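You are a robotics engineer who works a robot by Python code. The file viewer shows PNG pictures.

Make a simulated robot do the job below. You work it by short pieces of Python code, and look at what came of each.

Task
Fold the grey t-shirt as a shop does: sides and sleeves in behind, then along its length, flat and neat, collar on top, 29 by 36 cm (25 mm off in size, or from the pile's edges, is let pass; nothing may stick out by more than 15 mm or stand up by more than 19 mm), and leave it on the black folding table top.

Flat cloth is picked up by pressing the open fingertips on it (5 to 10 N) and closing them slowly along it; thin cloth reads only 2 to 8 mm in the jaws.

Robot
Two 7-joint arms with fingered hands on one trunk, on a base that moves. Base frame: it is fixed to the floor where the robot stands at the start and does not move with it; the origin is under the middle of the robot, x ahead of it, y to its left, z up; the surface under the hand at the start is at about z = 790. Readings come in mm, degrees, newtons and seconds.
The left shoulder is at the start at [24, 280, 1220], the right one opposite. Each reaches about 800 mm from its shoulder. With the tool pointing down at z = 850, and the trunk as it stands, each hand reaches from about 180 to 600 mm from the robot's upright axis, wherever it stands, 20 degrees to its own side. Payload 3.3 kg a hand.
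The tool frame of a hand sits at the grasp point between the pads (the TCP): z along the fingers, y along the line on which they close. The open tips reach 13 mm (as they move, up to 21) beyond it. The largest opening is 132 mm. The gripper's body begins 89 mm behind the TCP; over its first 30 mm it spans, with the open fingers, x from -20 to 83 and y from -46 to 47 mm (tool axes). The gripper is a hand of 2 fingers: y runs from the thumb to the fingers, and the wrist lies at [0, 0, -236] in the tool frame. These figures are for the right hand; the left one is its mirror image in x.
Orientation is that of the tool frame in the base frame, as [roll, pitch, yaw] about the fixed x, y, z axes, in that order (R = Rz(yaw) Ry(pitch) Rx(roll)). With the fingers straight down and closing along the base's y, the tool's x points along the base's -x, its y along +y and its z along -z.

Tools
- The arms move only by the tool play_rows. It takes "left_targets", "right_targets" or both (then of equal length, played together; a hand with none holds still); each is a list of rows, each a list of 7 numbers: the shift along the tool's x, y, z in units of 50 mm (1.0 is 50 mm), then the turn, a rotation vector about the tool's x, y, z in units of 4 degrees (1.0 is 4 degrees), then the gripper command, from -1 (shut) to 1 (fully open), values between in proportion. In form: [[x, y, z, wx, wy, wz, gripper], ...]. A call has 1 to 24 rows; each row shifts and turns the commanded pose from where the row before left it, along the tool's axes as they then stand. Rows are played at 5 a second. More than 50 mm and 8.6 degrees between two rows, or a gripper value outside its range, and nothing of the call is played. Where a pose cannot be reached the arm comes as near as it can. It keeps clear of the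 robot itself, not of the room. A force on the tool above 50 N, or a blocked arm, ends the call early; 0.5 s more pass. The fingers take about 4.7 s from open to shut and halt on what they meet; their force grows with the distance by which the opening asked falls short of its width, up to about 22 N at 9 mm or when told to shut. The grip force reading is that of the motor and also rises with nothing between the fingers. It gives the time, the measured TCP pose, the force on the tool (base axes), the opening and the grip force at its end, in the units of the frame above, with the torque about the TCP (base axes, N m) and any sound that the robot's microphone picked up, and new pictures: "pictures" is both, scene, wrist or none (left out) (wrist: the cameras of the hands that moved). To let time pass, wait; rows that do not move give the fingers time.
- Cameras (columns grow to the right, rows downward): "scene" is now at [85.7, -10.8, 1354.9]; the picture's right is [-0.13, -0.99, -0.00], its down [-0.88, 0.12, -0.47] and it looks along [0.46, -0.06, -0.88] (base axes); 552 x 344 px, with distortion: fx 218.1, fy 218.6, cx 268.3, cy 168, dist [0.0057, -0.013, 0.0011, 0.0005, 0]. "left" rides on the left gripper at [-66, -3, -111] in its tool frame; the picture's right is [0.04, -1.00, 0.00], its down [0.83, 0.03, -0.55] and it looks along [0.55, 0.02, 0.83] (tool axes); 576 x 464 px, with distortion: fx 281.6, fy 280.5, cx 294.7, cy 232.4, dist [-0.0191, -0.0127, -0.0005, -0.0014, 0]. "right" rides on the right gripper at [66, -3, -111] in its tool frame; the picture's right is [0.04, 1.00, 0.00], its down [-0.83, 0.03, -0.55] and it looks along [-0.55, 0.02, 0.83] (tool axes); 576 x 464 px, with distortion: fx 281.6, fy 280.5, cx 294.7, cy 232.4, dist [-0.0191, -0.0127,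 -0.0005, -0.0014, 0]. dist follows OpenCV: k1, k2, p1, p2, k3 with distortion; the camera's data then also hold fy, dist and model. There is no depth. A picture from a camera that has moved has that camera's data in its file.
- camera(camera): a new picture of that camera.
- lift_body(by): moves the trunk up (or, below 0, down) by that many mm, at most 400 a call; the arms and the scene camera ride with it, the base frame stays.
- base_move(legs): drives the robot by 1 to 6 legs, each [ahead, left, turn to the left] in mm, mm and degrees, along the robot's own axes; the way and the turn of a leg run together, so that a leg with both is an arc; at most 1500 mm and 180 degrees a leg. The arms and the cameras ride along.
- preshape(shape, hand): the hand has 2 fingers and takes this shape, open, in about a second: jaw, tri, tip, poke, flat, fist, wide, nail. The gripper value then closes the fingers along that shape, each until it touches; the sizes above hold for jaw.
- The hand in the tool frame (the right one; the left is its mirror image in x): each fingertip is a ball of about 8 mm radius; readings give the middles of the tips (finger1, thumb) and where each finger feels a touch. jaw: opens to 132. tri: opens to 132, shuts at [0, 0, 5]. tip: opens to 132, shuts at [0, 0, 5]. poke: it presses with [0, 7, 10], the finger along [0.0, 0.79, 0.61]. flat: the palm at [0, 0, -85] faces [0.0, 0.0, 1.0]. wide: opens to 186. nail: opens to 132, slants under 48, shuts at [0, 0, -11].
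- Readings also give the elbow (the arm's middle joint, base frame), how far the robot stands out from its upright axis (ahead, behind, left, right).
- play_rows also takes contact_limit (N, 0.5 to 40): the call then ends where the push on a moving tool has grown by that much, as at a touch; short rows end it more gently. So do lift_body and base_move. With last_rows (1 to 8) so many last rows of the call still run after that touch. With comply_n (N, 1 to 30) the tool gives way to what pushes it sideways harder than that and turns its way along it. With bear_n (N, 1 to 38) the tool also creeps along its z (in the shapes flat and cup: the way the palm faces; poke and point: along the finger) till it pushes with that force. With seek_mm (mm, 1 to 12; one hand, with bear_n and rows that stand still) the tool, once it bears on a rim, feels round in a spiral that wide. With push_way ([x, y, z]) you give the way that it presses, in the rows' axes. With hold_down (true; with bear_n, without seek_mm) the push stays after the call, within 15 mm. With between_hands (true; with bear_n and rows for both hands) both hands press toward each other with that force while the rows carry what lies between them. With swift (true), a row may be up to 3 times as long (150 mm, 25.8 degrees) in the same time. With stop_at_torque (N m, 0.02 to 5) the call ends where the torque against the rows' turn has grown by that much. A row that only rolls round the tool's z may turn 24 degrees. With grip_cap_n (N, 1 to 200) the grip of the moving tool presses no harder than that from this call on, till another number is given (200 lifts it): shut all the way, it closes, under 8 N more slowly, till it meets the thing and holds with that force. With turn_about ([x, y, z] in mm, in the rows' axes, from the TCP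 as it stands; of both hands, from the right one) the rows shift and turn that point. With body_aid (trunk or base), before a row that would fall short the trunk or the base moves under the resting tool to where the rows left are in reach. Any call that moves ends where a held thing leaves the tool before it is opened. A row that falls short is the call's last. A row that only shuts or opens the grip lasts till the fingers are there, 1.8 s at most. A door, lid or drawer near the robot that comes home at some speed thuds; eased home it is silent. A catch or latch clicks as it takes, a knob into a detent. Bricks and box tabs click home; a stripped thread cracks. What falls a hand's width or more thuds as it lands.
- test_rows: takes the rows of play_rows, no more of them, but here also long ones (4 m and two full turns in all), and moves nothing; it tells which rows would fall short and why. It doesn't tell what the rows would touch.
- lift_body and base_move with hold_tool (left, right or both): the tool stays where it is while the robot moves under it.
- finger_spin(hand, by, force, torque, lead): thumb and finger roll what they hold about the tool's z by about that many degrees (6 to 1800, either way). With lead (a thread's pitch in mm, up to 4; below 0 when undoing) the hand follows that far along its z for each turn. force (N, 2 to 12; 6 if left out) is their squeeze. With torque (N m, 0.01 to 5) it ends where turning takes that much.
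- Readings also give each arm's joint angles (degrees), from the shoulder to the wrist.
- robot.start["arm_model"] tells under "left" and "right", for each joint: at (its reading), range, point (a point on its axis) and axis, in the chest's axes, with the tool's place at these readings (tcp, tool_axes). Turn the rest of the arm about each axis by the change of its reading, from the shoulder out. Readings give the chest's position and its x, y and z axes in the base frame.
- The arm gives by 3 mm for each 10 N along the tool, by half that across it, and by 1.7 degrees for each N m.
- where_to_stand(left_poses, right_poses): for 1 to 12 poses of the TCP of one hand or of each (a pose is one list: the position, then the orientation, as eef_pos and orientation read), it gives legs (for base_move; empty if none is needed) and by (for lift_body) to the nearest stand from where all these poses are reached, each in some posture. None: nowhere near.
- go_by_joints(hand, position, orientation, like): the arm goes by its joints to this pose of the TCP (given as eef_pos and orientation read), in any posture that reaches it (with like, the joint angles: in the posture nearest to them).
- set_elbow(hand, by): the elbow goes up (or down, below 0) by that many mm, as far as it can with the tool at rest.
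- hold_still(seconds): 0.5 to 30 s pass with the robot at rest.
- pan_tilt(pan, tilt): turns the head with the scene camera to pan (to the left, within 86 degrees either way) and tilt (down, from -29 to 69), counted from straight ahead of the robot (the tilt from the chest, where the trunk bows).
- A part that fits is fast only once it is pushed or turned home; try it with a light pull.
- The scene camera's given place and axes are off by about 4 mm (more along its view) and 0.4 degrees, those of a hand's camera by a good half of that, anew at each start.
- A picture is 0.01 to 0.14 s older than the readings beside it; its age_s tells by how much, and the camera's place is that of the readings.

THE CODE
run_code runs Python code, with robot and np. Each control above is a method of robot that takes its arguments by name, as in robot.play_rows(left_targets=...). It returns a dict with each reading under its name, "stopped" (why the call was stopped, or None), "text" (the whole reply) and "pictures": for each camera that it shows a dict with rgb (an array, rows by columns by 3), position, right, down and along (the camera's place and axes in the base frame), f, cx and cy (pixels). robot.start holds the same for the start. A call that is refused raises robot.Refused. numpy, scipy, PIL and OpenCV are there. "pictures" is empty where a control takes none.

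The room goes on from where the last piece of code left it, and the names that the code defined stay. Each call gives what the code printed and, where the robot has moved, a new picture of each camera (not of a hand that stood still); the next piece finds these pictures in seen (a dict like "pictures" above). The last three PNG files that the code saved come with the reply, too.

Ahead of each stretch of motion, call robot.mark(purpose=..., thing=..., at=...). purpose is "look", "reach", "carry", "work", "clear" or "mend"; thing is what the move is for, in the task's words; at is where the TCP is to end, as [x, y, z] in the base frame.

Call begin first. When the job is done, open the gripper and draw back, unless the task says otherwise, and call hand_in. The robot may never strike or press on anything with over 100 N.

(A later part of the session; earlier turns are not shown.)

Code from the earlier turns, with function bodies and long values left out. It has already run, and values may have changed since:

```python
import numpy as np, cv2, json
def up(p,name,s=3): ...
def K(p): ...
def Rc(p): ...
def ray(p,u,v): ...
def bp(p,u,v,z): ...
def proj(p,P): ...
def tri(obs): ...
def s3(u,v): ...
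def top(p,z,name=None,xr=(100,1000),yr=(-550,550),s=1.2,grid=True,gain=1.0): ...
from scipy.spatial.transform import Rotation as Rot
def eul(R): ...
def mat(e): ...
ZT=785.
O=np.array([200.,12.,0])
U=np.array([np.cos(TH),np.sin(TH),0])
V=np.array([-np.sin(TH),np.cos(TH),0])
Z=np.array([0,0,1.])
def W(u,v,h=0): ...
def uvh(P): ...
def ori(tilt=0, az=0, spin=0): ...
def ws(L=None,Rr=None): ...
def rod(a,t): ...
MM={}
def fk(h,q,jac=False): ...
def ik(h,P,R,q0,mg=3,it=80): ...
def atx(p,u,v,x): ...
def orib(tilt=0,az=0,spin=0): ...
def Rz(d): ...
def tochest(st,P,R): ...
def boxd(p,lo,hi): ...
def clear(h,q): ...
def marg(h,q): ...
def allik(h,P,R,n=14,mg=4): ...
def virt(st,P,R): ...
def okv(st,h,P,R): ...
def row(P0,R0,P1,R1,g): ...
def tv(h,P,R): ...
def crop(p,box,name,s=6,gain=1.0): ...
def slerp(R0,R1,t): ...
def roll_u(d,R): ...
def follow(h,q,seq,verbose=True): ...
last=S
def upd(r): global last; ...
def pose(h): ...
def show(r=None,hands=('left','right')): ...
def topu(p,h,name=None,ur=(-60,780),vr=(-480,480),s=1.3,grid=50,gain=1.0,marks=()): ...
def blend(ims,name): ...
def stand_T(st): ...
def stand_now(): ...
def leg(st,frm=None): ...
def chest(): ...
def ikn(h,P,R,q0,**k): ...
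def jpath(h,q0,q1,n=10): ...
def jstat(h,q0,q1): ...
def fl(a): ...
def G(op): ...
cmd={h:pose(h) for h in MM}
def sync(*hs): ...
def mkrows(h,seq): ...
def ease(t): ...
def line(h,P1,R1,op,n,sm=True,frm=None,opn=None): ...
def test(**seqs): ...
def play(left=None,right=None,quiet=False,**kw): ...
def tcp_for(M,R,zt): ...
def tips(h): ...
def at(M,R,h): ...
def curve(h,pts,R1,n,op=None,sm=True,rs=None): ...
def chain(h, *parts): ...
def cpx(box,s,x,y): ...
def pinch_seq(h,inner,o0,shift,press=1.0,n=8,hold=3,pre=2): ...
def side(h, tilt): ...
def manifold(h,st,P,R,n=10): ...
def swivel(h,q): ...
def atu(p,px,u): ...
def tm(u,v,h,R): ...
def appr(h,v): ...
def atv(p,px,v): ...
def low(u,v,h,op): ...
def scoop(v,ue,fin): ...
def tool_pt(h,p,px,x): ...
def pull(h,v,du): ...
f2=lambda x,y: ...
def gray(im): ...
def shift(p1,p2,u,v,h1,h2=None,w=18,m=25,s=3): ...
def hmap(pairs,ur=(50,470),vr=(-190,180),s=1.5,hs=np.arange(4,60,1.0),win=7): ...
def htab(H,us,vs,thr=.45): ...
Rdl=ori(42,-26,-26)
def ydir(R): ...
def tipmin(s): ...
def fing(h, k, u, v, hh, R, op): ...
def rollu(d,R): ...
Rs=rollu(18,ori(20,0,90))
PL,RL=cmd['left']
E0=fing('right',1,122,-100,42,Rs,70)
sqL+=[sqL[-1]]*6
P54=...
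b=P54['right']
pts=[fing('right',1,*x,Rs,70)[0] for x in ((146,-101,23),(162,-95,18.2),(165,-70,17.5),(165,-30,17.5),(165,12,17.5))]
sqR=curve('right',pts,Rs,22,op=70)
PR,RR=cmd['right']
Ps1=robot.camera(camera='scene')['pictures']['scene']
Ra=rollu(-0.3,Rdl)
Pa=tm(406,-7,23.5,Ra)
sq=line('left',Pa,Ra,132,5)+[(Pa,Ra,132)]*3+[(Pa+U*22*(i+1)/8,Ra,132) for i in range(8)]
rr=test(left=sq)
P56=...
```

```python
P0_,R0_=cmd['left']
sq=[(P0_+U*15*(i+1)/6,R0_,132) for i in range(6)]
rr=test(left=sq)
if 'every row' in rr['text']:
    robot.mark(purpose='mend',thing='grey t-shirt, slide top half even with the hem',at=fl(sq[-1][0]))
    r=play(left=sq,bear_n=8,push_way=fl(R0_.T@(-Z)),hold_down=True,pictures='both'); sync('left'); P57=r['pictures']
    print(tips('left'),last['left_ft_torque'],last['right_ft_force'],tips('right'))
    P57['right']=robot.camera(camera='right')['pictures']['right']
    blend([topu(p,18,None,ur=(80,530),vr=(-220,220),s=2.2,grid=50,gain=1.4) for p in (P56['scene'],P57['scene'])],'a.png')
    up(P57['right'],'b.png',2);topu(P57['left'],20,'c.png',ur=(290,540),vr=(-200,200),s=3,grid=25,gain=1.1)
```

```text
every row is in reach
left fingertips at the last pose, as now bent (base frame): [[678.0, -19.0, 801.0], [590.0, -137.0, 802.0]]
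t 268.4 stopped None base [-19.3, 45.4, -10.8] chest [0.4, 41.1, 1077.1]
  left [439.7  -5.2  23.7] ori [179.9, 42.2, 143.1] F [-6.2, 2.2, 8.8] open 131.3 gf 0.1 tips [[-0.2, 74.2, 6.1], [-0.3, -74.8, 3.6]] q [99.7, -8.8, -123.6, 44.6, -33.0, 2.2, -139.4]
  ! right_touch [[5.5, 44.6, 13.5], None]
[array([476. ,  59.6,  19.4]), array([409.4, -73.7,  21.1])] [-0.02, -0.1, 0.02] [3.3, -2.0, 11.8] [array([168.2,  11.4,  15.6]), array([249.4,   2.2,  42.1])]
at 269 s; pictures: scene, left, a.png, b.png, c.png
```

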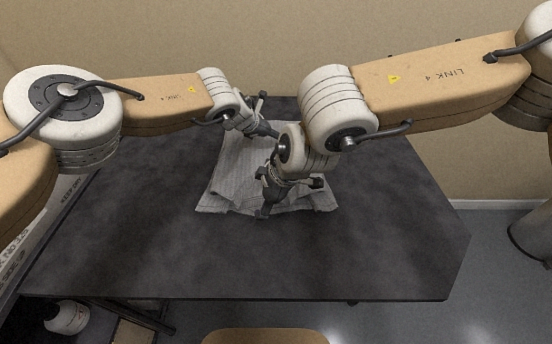

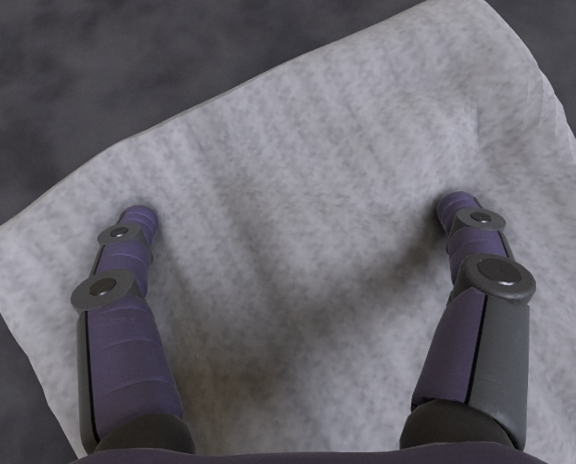

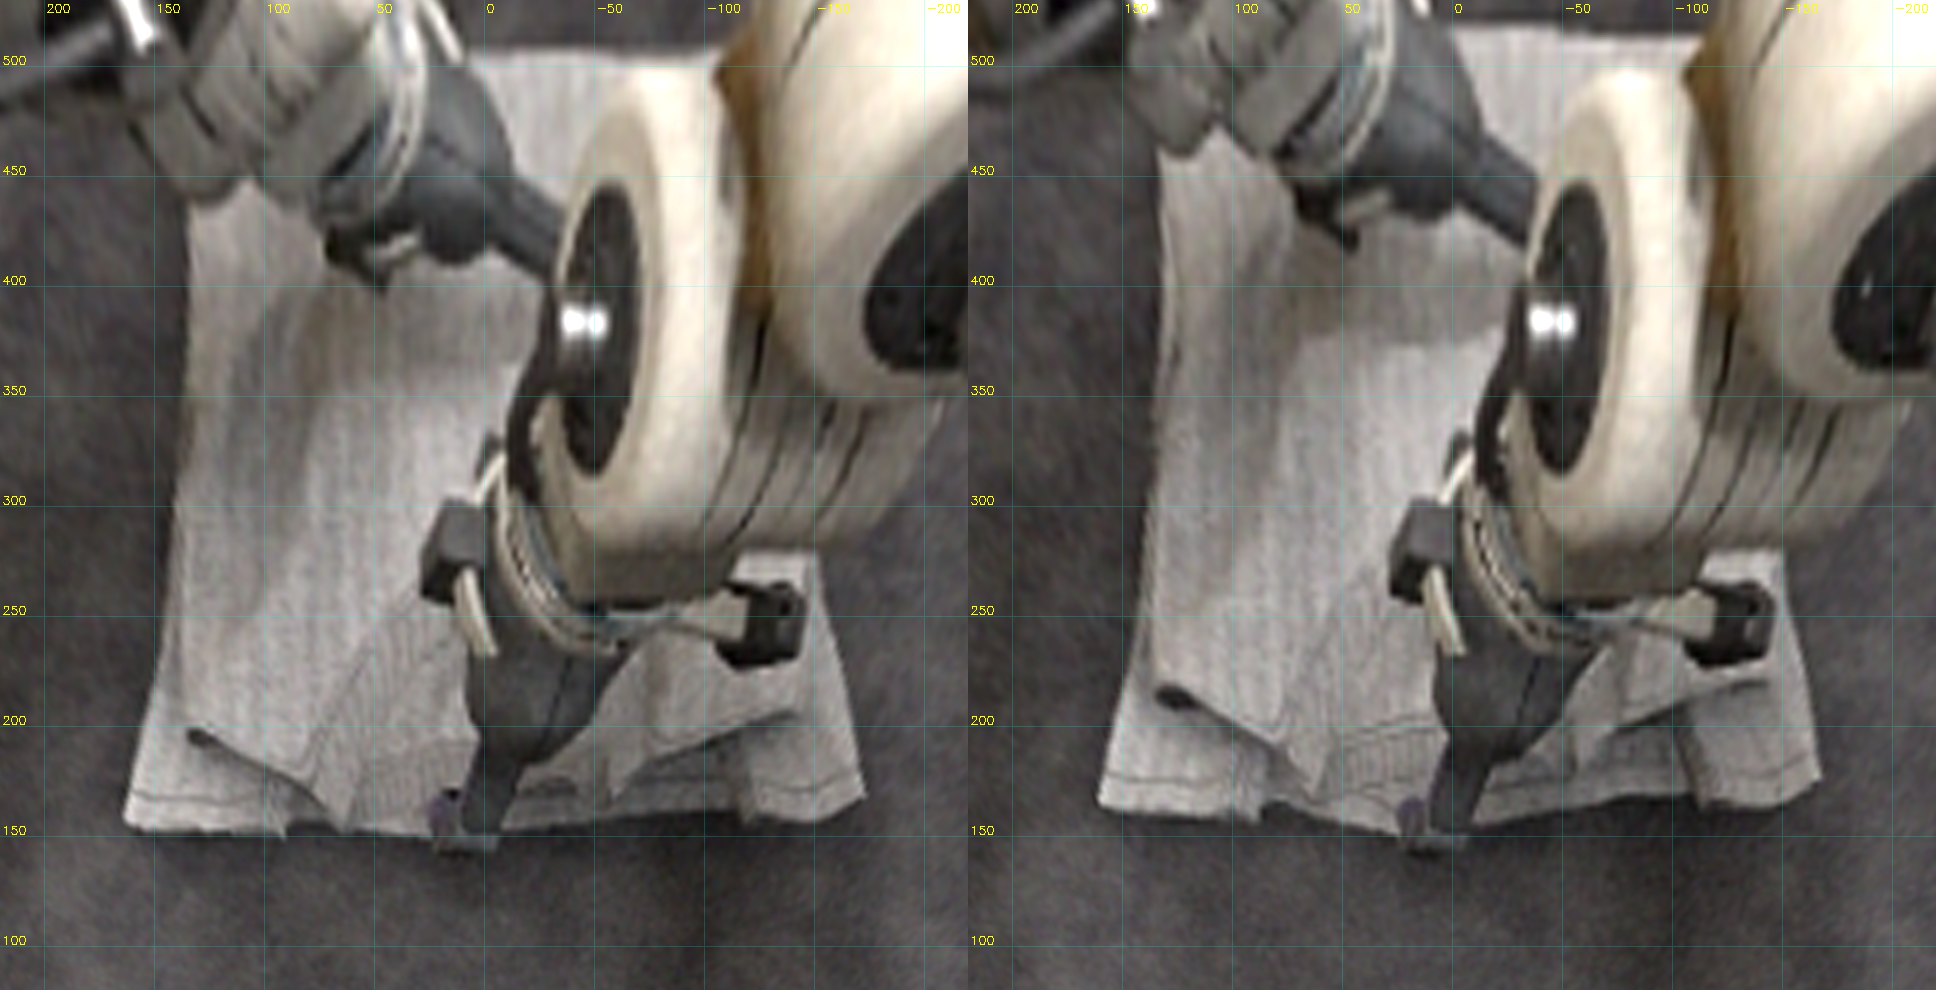

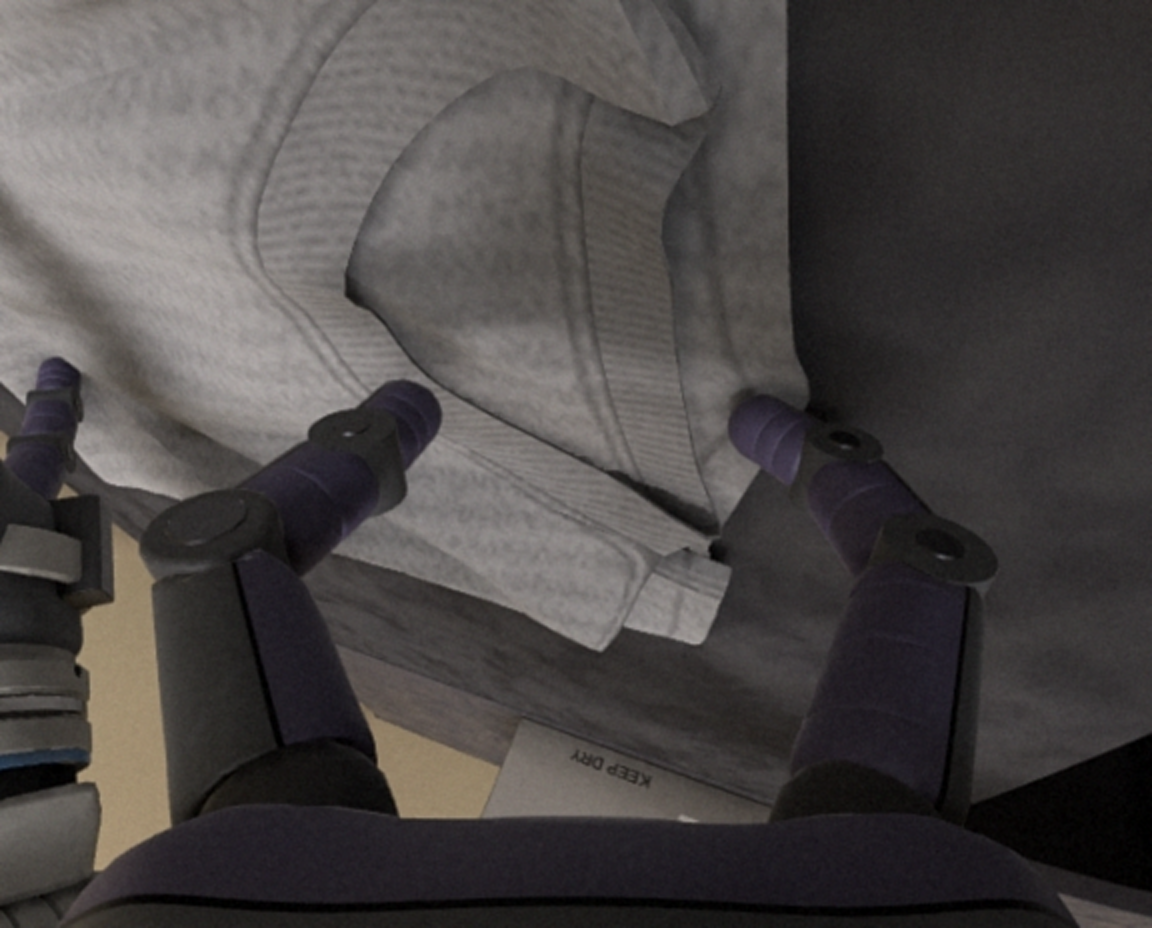

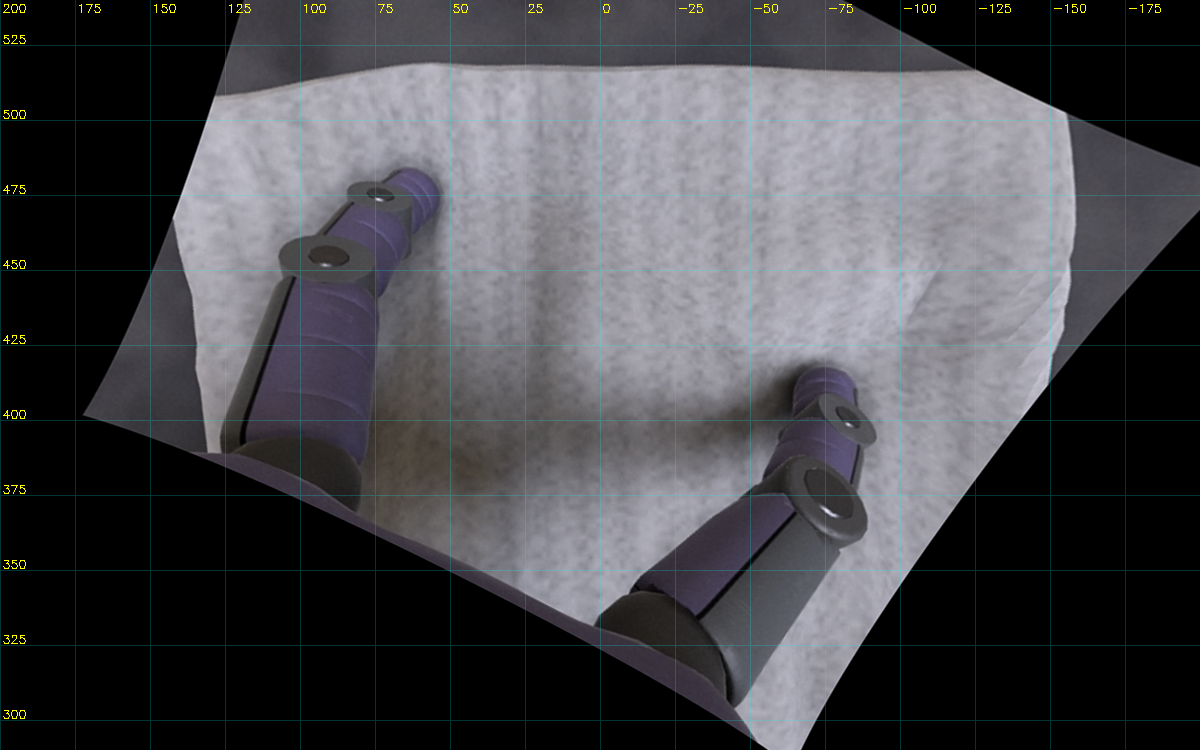

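```python
PR,RR=cmd['right'];PL,RL=cmd['left']
Rh=side('left',8)
sqL=curve('left',[PL+Z*25-U*14,W(330,60,115),W(230,125,125),W(170,145,118)],Rh,22,op=50,rs=lambda s:float(np.clip((s-.1)/.9,0,1)))
sqR=[(PR,RR,70)]*3+curve('right',[PR+Z*22-U*10,W(180,-70,95),W(170,-155,118)],Rh,19,op=50,rs=lambda s:float(np.clip((s-.15)/.85,0,1)))
print(tipmin(sqR),tipmin(sqL))
rr=test(left=sqL,right=sqR)
if 'every row' in rr['text']:
    robot.mark(purpose='mend',thing='grey t-shirt, side flaps at the hem',at=fl(sqR[-1][0]))
    r=play(left=sqL,right=sqR,pictures='both'); sync(); P58=r['pictures']
    crop(P58['scene'],(160,100,380,260),'a.png',5,1.3);up(P58['left'],'b.png',2);up(P58['right'],'c.png',2)
```

```text
[14, 14, 14, 19, 26, 34, 42, 50, 58, 64, 70, 75, 80, 84, 88, 92, 96, 99, 102, 105, 107, 108] [27, 35, 45, 55, 63, 71, 78, 85, 90, 95, 99, 103, 105, 107, 109, 110, 110, 110, 109, 109, 109, 108]
every row is in reach
left fingertips at the last pose, as now bent (base frame): [[325.0, 137.0, 885.0], [469.0, 109.0, 905.0]]
right fingertips at the last pose, as now bent (base frame): [[296.0, -164.0, 888.0], [380.0, -181.0, 901.0]]
t 274.8 stopped None base [-19.3, 45.4, -10.8] chest [1.5, 41.4, 1078.3]
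  left [171.5 146.6 114.9] ori [-172.4, -0.3, -101.2] F [0.5, -0.2, 0.1] open 49.9 gf 0.1 tips [[-0.1, 31.6, 4.7], [0.0, -34.1, 5.4]] q [130.6, 18.0, -109.3, 110.6, -70.7, 22.0, 1.2]
  right [ 169.9 -155.   114.2] ori [-171.5, -0.2, -101.4] F [-0.1, -0.1, 0.0] open 50.2 gf 0.1 tips [[-0.1, 31.7, 4.6], [-0.7, -34.2, 4.6]] q [131.1, 16.5, -109.3, 111.6, -70.3, 21.3, 4.8]
at 275 s; pictures: scene, right, left, a.png, b.png, c.png
```

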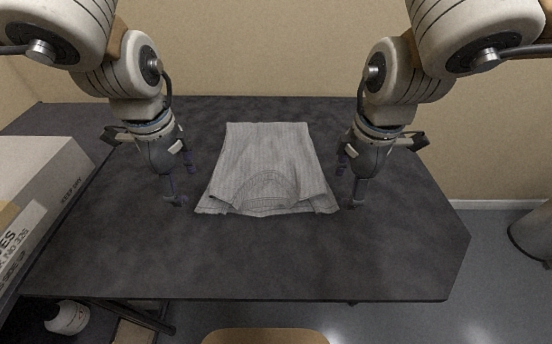

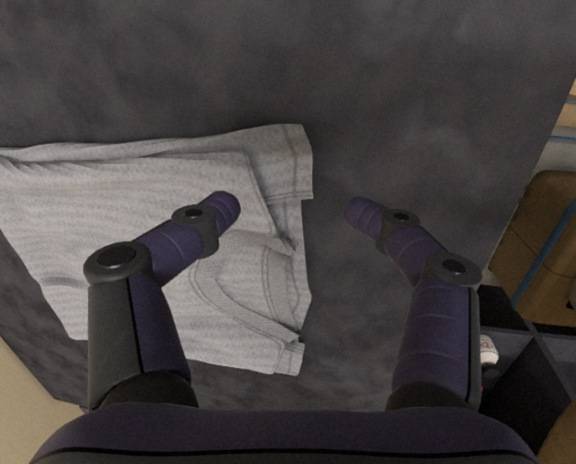

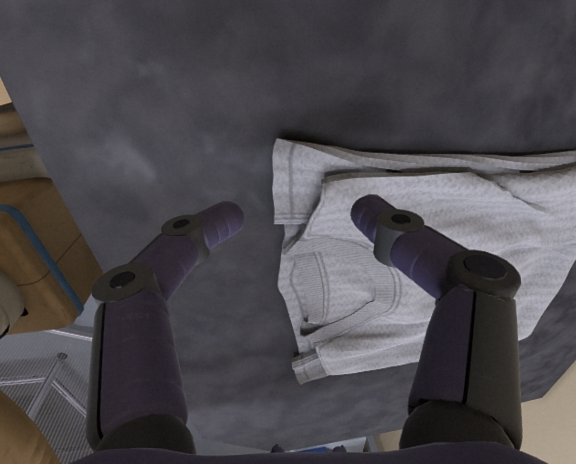

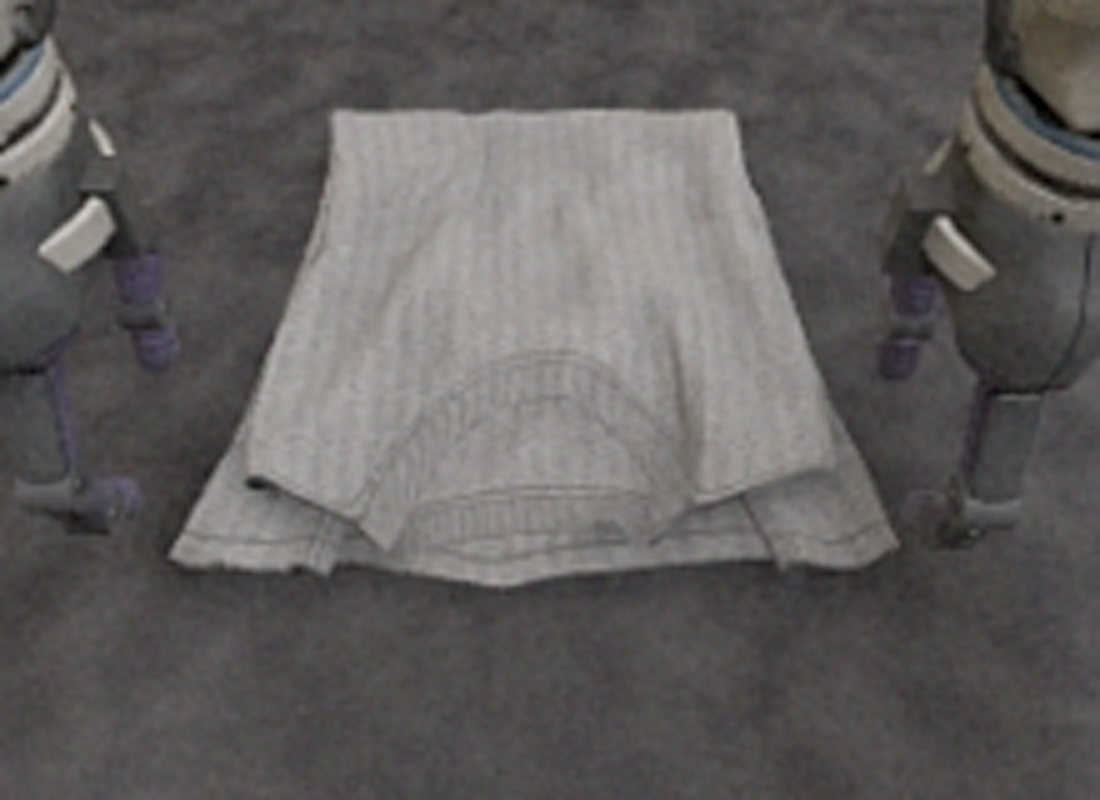

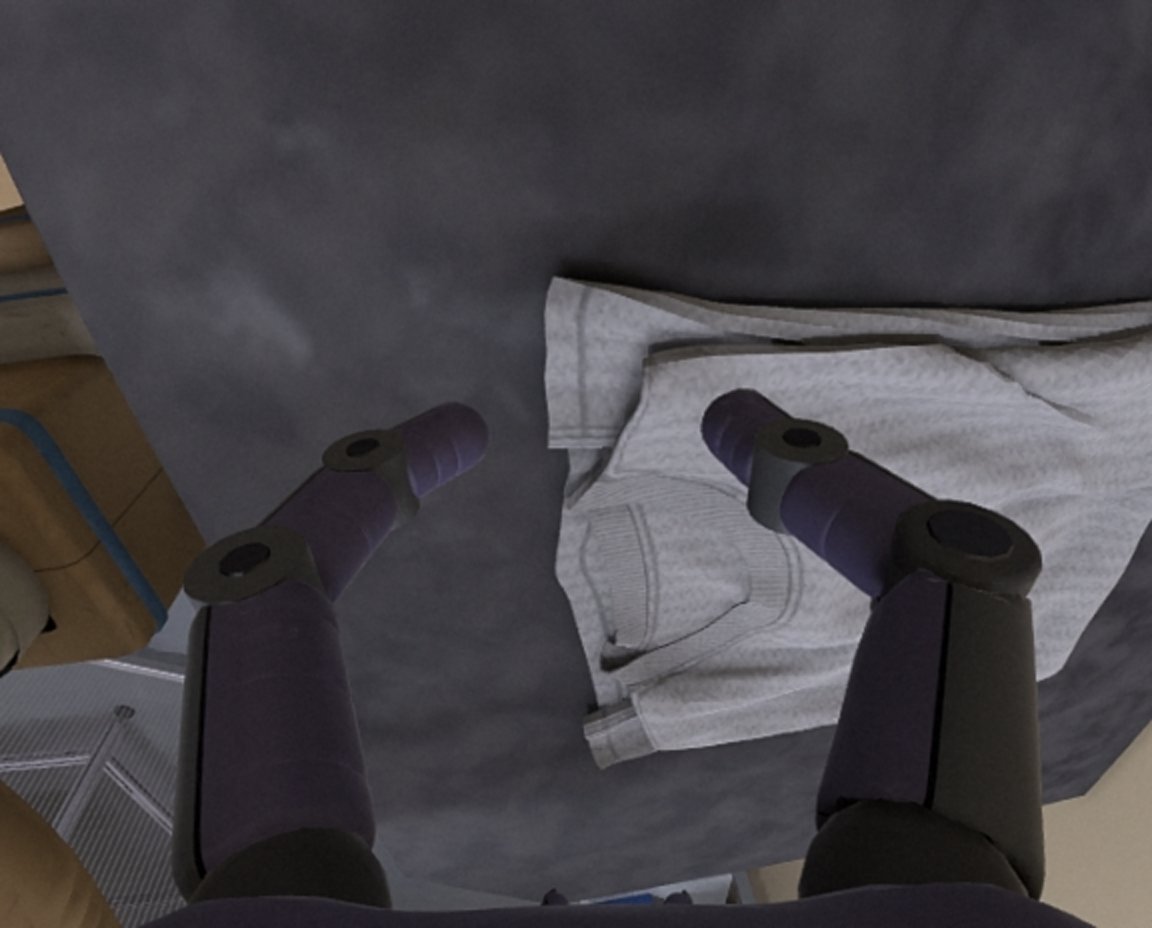

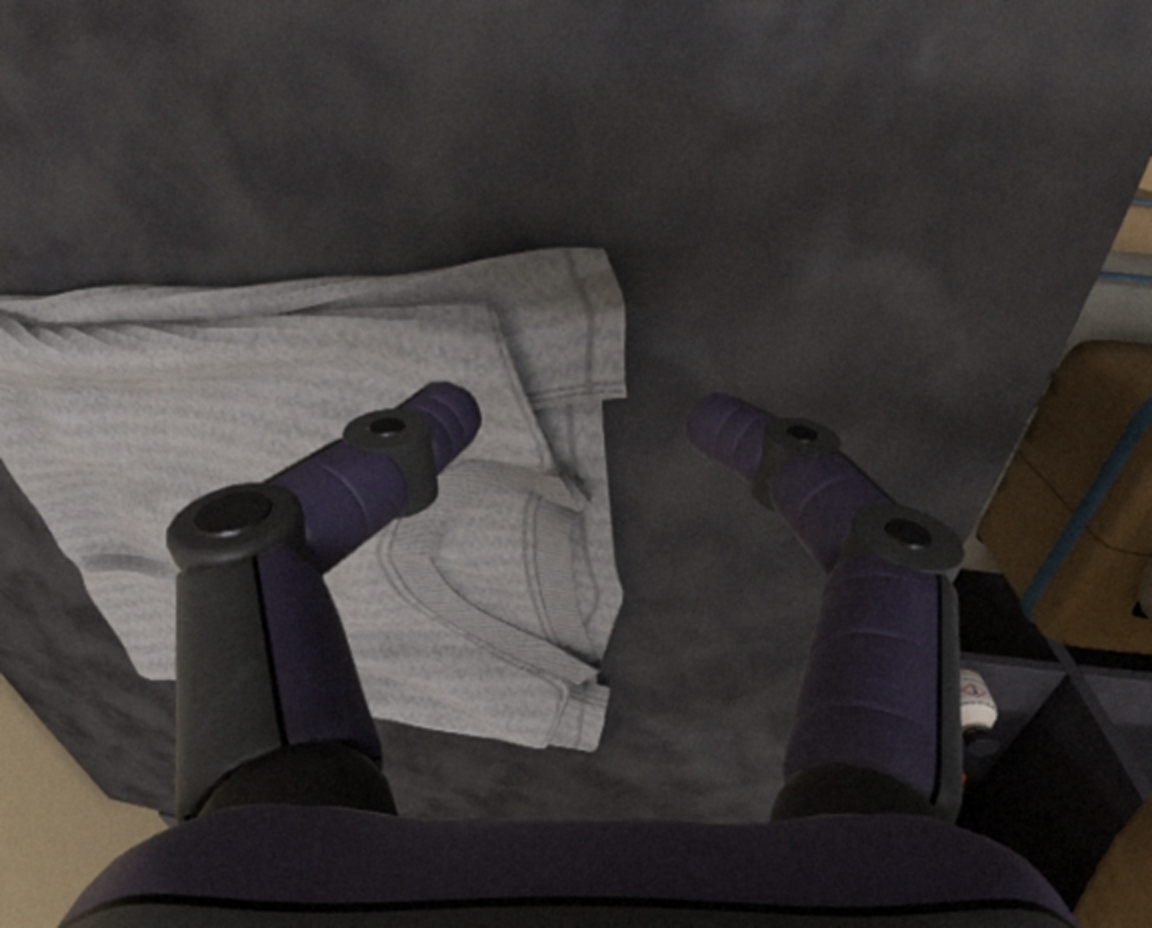

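```python
a,b,s_=P58['left'],P58['right'],P58['scene']
pts={'neckL':((567,507),(597,672)),'neckR':((602,668),(587,503)),'hemL':((553,277),(597,750)),'hemR':((604,768),(604,250)),'flapL':((550,448),(609,687)),'flapR':((584,716),(626,398)),'shL':((645,357),(547,746)),'shR':((657,750),(492,307)),'hemC':((556,570),(623,596)),'seamL':((612,470),(567,685)),'seamR':((632,697),(549,468)),'frontneck':((749,600),(436,565))}
M58={}
for k,(p,q) in pts.items():
    X,e=tri([(a,*f2(*p)),(b,*f2(*q))]);M58[k]=X;print(k,uvh(X),np.round(e,1).tolist())
crop(a,(255,125,385,275),'a.png',7,1.4);crop(b,(205,115,335,275),'b.png',7,1.4)
blend([topu(a,12,None,ur=(130,520),vr=(-200,200),s=2.5,grid=50,gain=1.3),topu(b,12,None,ur=(130,520),vr=(-200,200),s=2.5,grid=50,gain=1.3)],'c.png')
```

```text
neckL [171.4  54.4  21.2] [[1.4, -0.1], [1.1, 0.1]]
neckR [182.4 -66.3  21.9] [[-0.1, 0.0], [-0.1, -0.0]]
hemL [171.3 155.7   9.4] [[-1.8, 0.1], [-1.0, -0.1]]
hemR [ 180.1 -177.    22.6] [[-0.3, 0.0], [-0.5, -0.1]]
flapL [165.4  81.   11. ] [[0.2, -0.0], [0.1, -0.0]]
flapR [ 169.3 -118.7   17.6] [[-0.5, 0.0], [-0.8, -0.1]]
shL [202.6 128.1  28.2] [[-2.1, -0.0], [-1.3, 0.0]]
shR [ 217.8 -155.5   27.9] [[1.2, 0.2], [2.2, -0.0]]
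hemC [162.3   3.6   8.7] [[0.1, -0.0], [0.1, -0.0]]
seamL [190.8  71.9  20.5] [[-0.8, 0.0], [-0.6, -0.0]]
seamR [198.6 -88.   29.2] [[-0.3, -0.0], [-0.4, -0.0]]
frontneck [260.7 -17.9  26.7] [[-2.6, -0.6], [-2.7, 0.5]]
at 275 s; pictures: a.png, b.png, c.png
```

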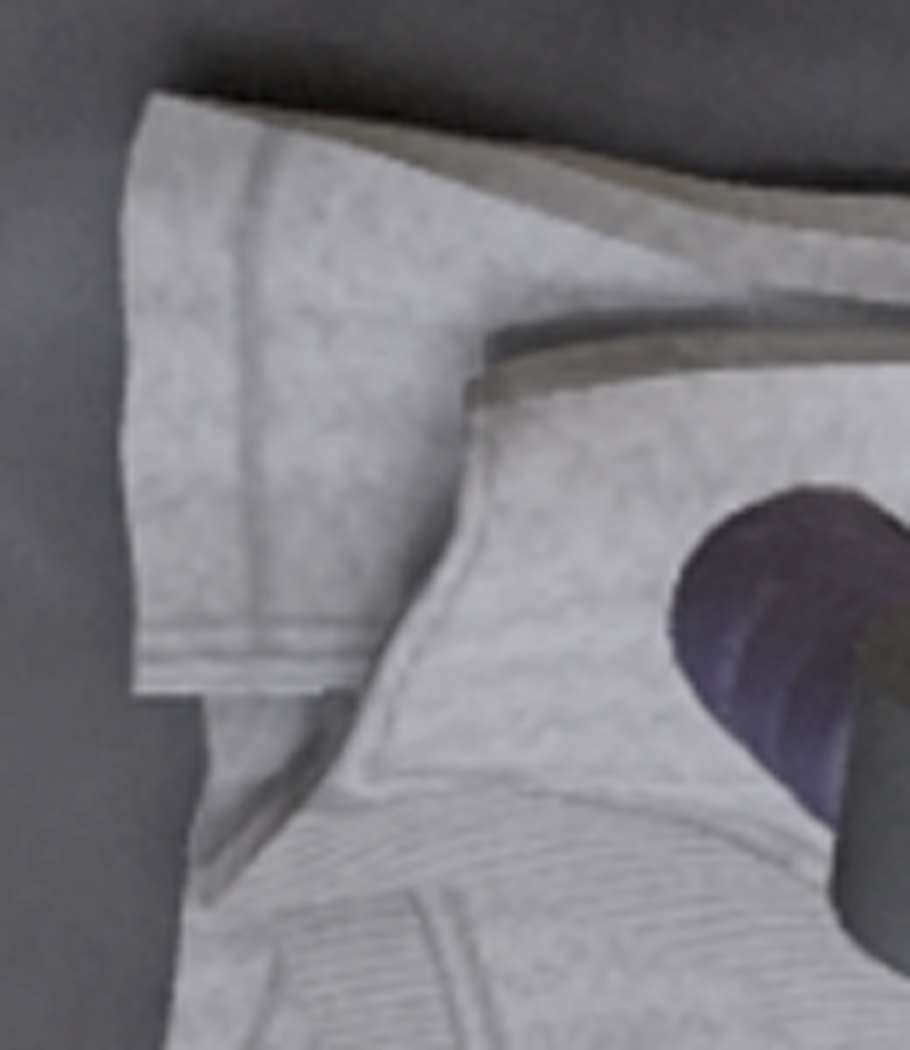

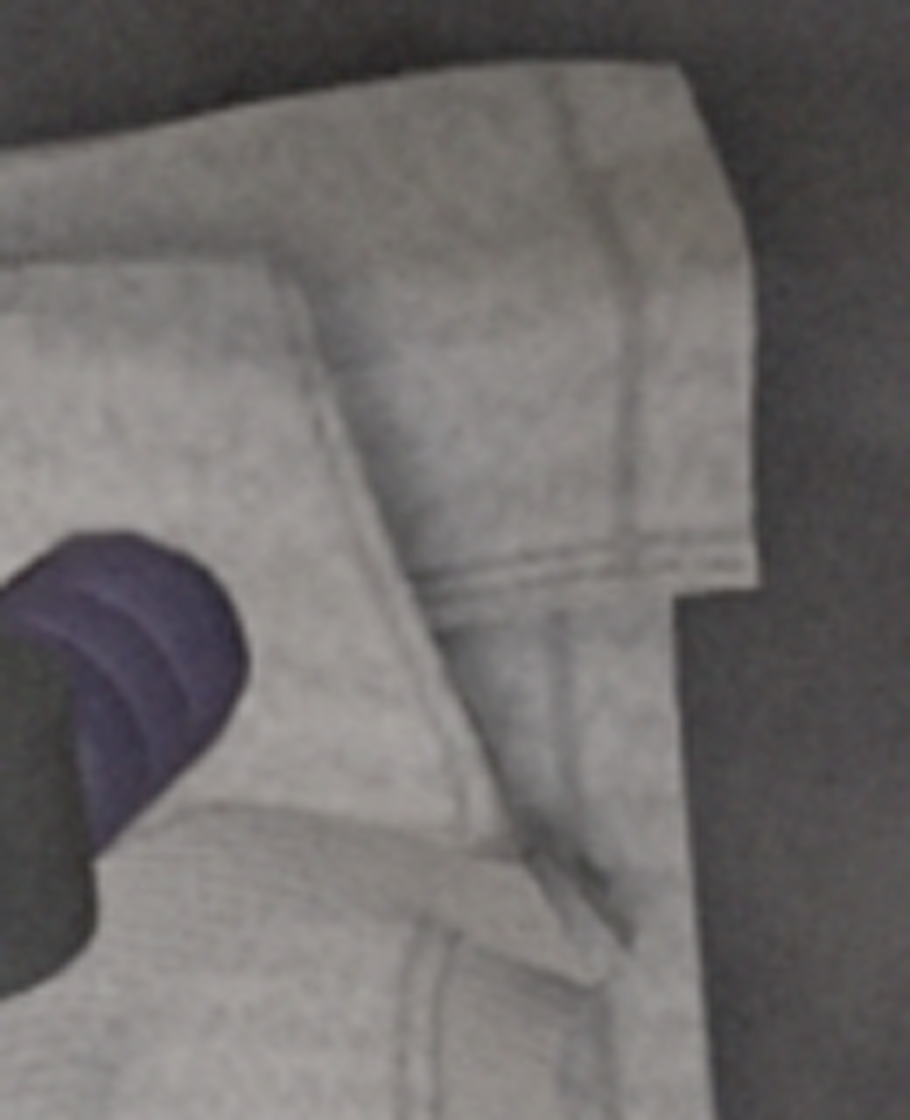

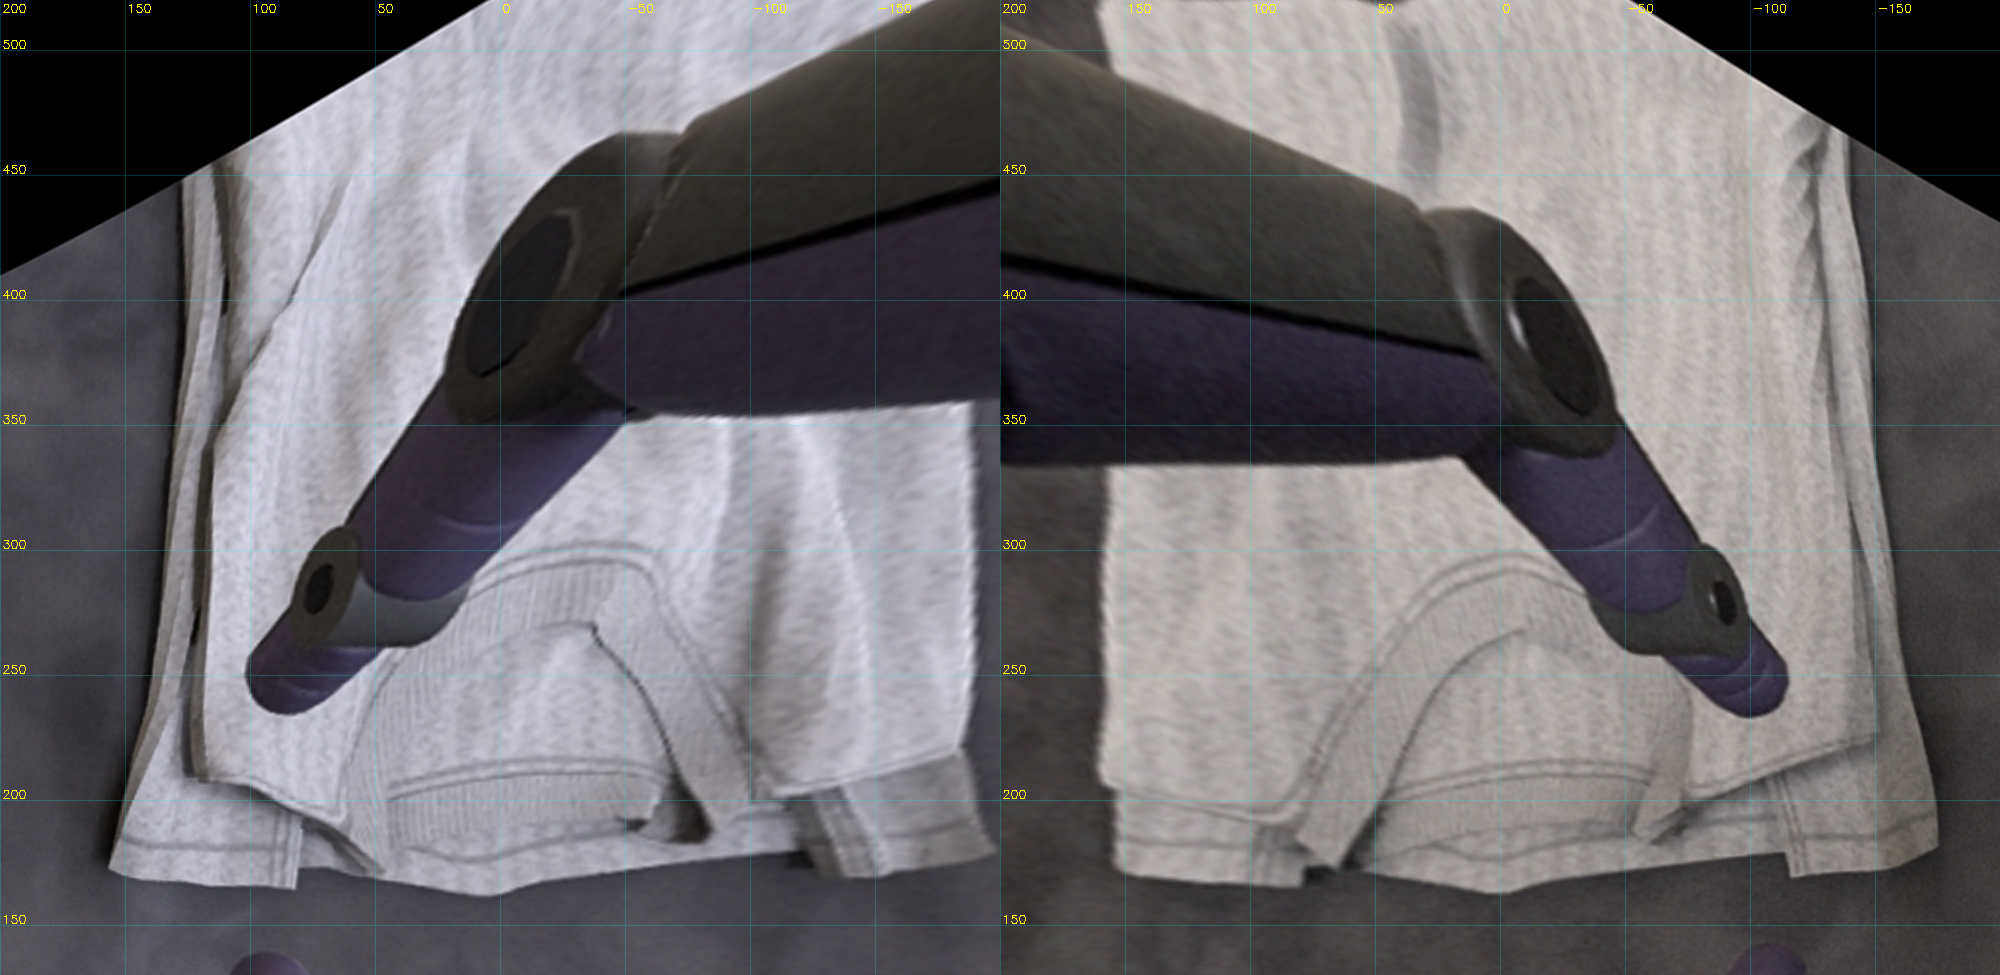

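```python
RA={'left':rollu(-10,ori(18,0,90)),'right':rollu(10,ori(18,0,90))}
CA={'left':(169,87),'right':(173,-125)}
sq={h:curve(h,[fing(h,1,CA[h][0]-3,CA[h][1]+(6 if h=='left' else -6),60,RA[h],70)[0],fing(h,1,*CA[h],27,RA[h],70)[0]],RA[h],12,op=70) for h in MM}
rr=test(left=sq['left']+[fing('left',1,160,41,15,RA['left'],70)],right=sq['right']+[fing('right',1,168,-81,15,RA['right'],70)])
if 'every row' in rr['text']:
    robot.mark(purpose='mend',thing='grey t-shirt, side flaps at the hem',at=fl(sq['left'][-1][0]))
    r=play(**sq,pictures='both'); P59=r['pictures']
    for h in MM: print(h,tips(h))
    up(P59['left'],'b.png',2);up(P59['right'],'c.png',2)
    blend([topu(P59[h],hh,None,ur=(130,260),vr=vr,s=6,grid=10,gain=1.3) for h,hh,vr in (('left',11,(30,180)),('right',17,(-200,-50)))],'a.png')
```

```text
every row is in reach
left fingertips at the last pose, as now bent (base frame): [[376.0, 20.0, 803.0], [438.0, 12.0, 823.0]]
right fingertips at the last pose, as now bent (base frame): [[360.0, -102.0, 803.0], [420.0, -117.0, 824.0]]
t 277.5 stopped None base [-19.3, 45.4, -10.8] chest [1.7, 41.0, 1078.3]
  left [208.1  90.   44.8] ori [-162.0, -9.7, -100.8] F [-0.1, 0.2, 0.0] open 69.1 gf 0.1 tips [[0.2, 43.1, 4.9], [-0.2, -43.0, 4.0]] q [117.8, 15.6, -111.1, 112.0, -60.6, -3.2, 7.4]
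  right [ 211.4 -128.4   44.6] ori [-162.1, 9.9, -100.6] F [-0.1, -0.2, 0.0] open 68.2 gf 0.1 tips [[0.3, 41.9, 4.6], [-0.1, -42.9, 3.9]] q [118.5, 20.4, -112.7, 114.3, -59.5, -3.4, 4.7]
left [array([168.7,  86.7,  27.1]), array([250.3,  91.9,  54.1])]
right [array([ 172.9, -126. ,   27.5]), array([ 253.4, -129.8,   54. ])]
at 278 s; pictures: scene, right, left, b.png, c.png, a.png
```

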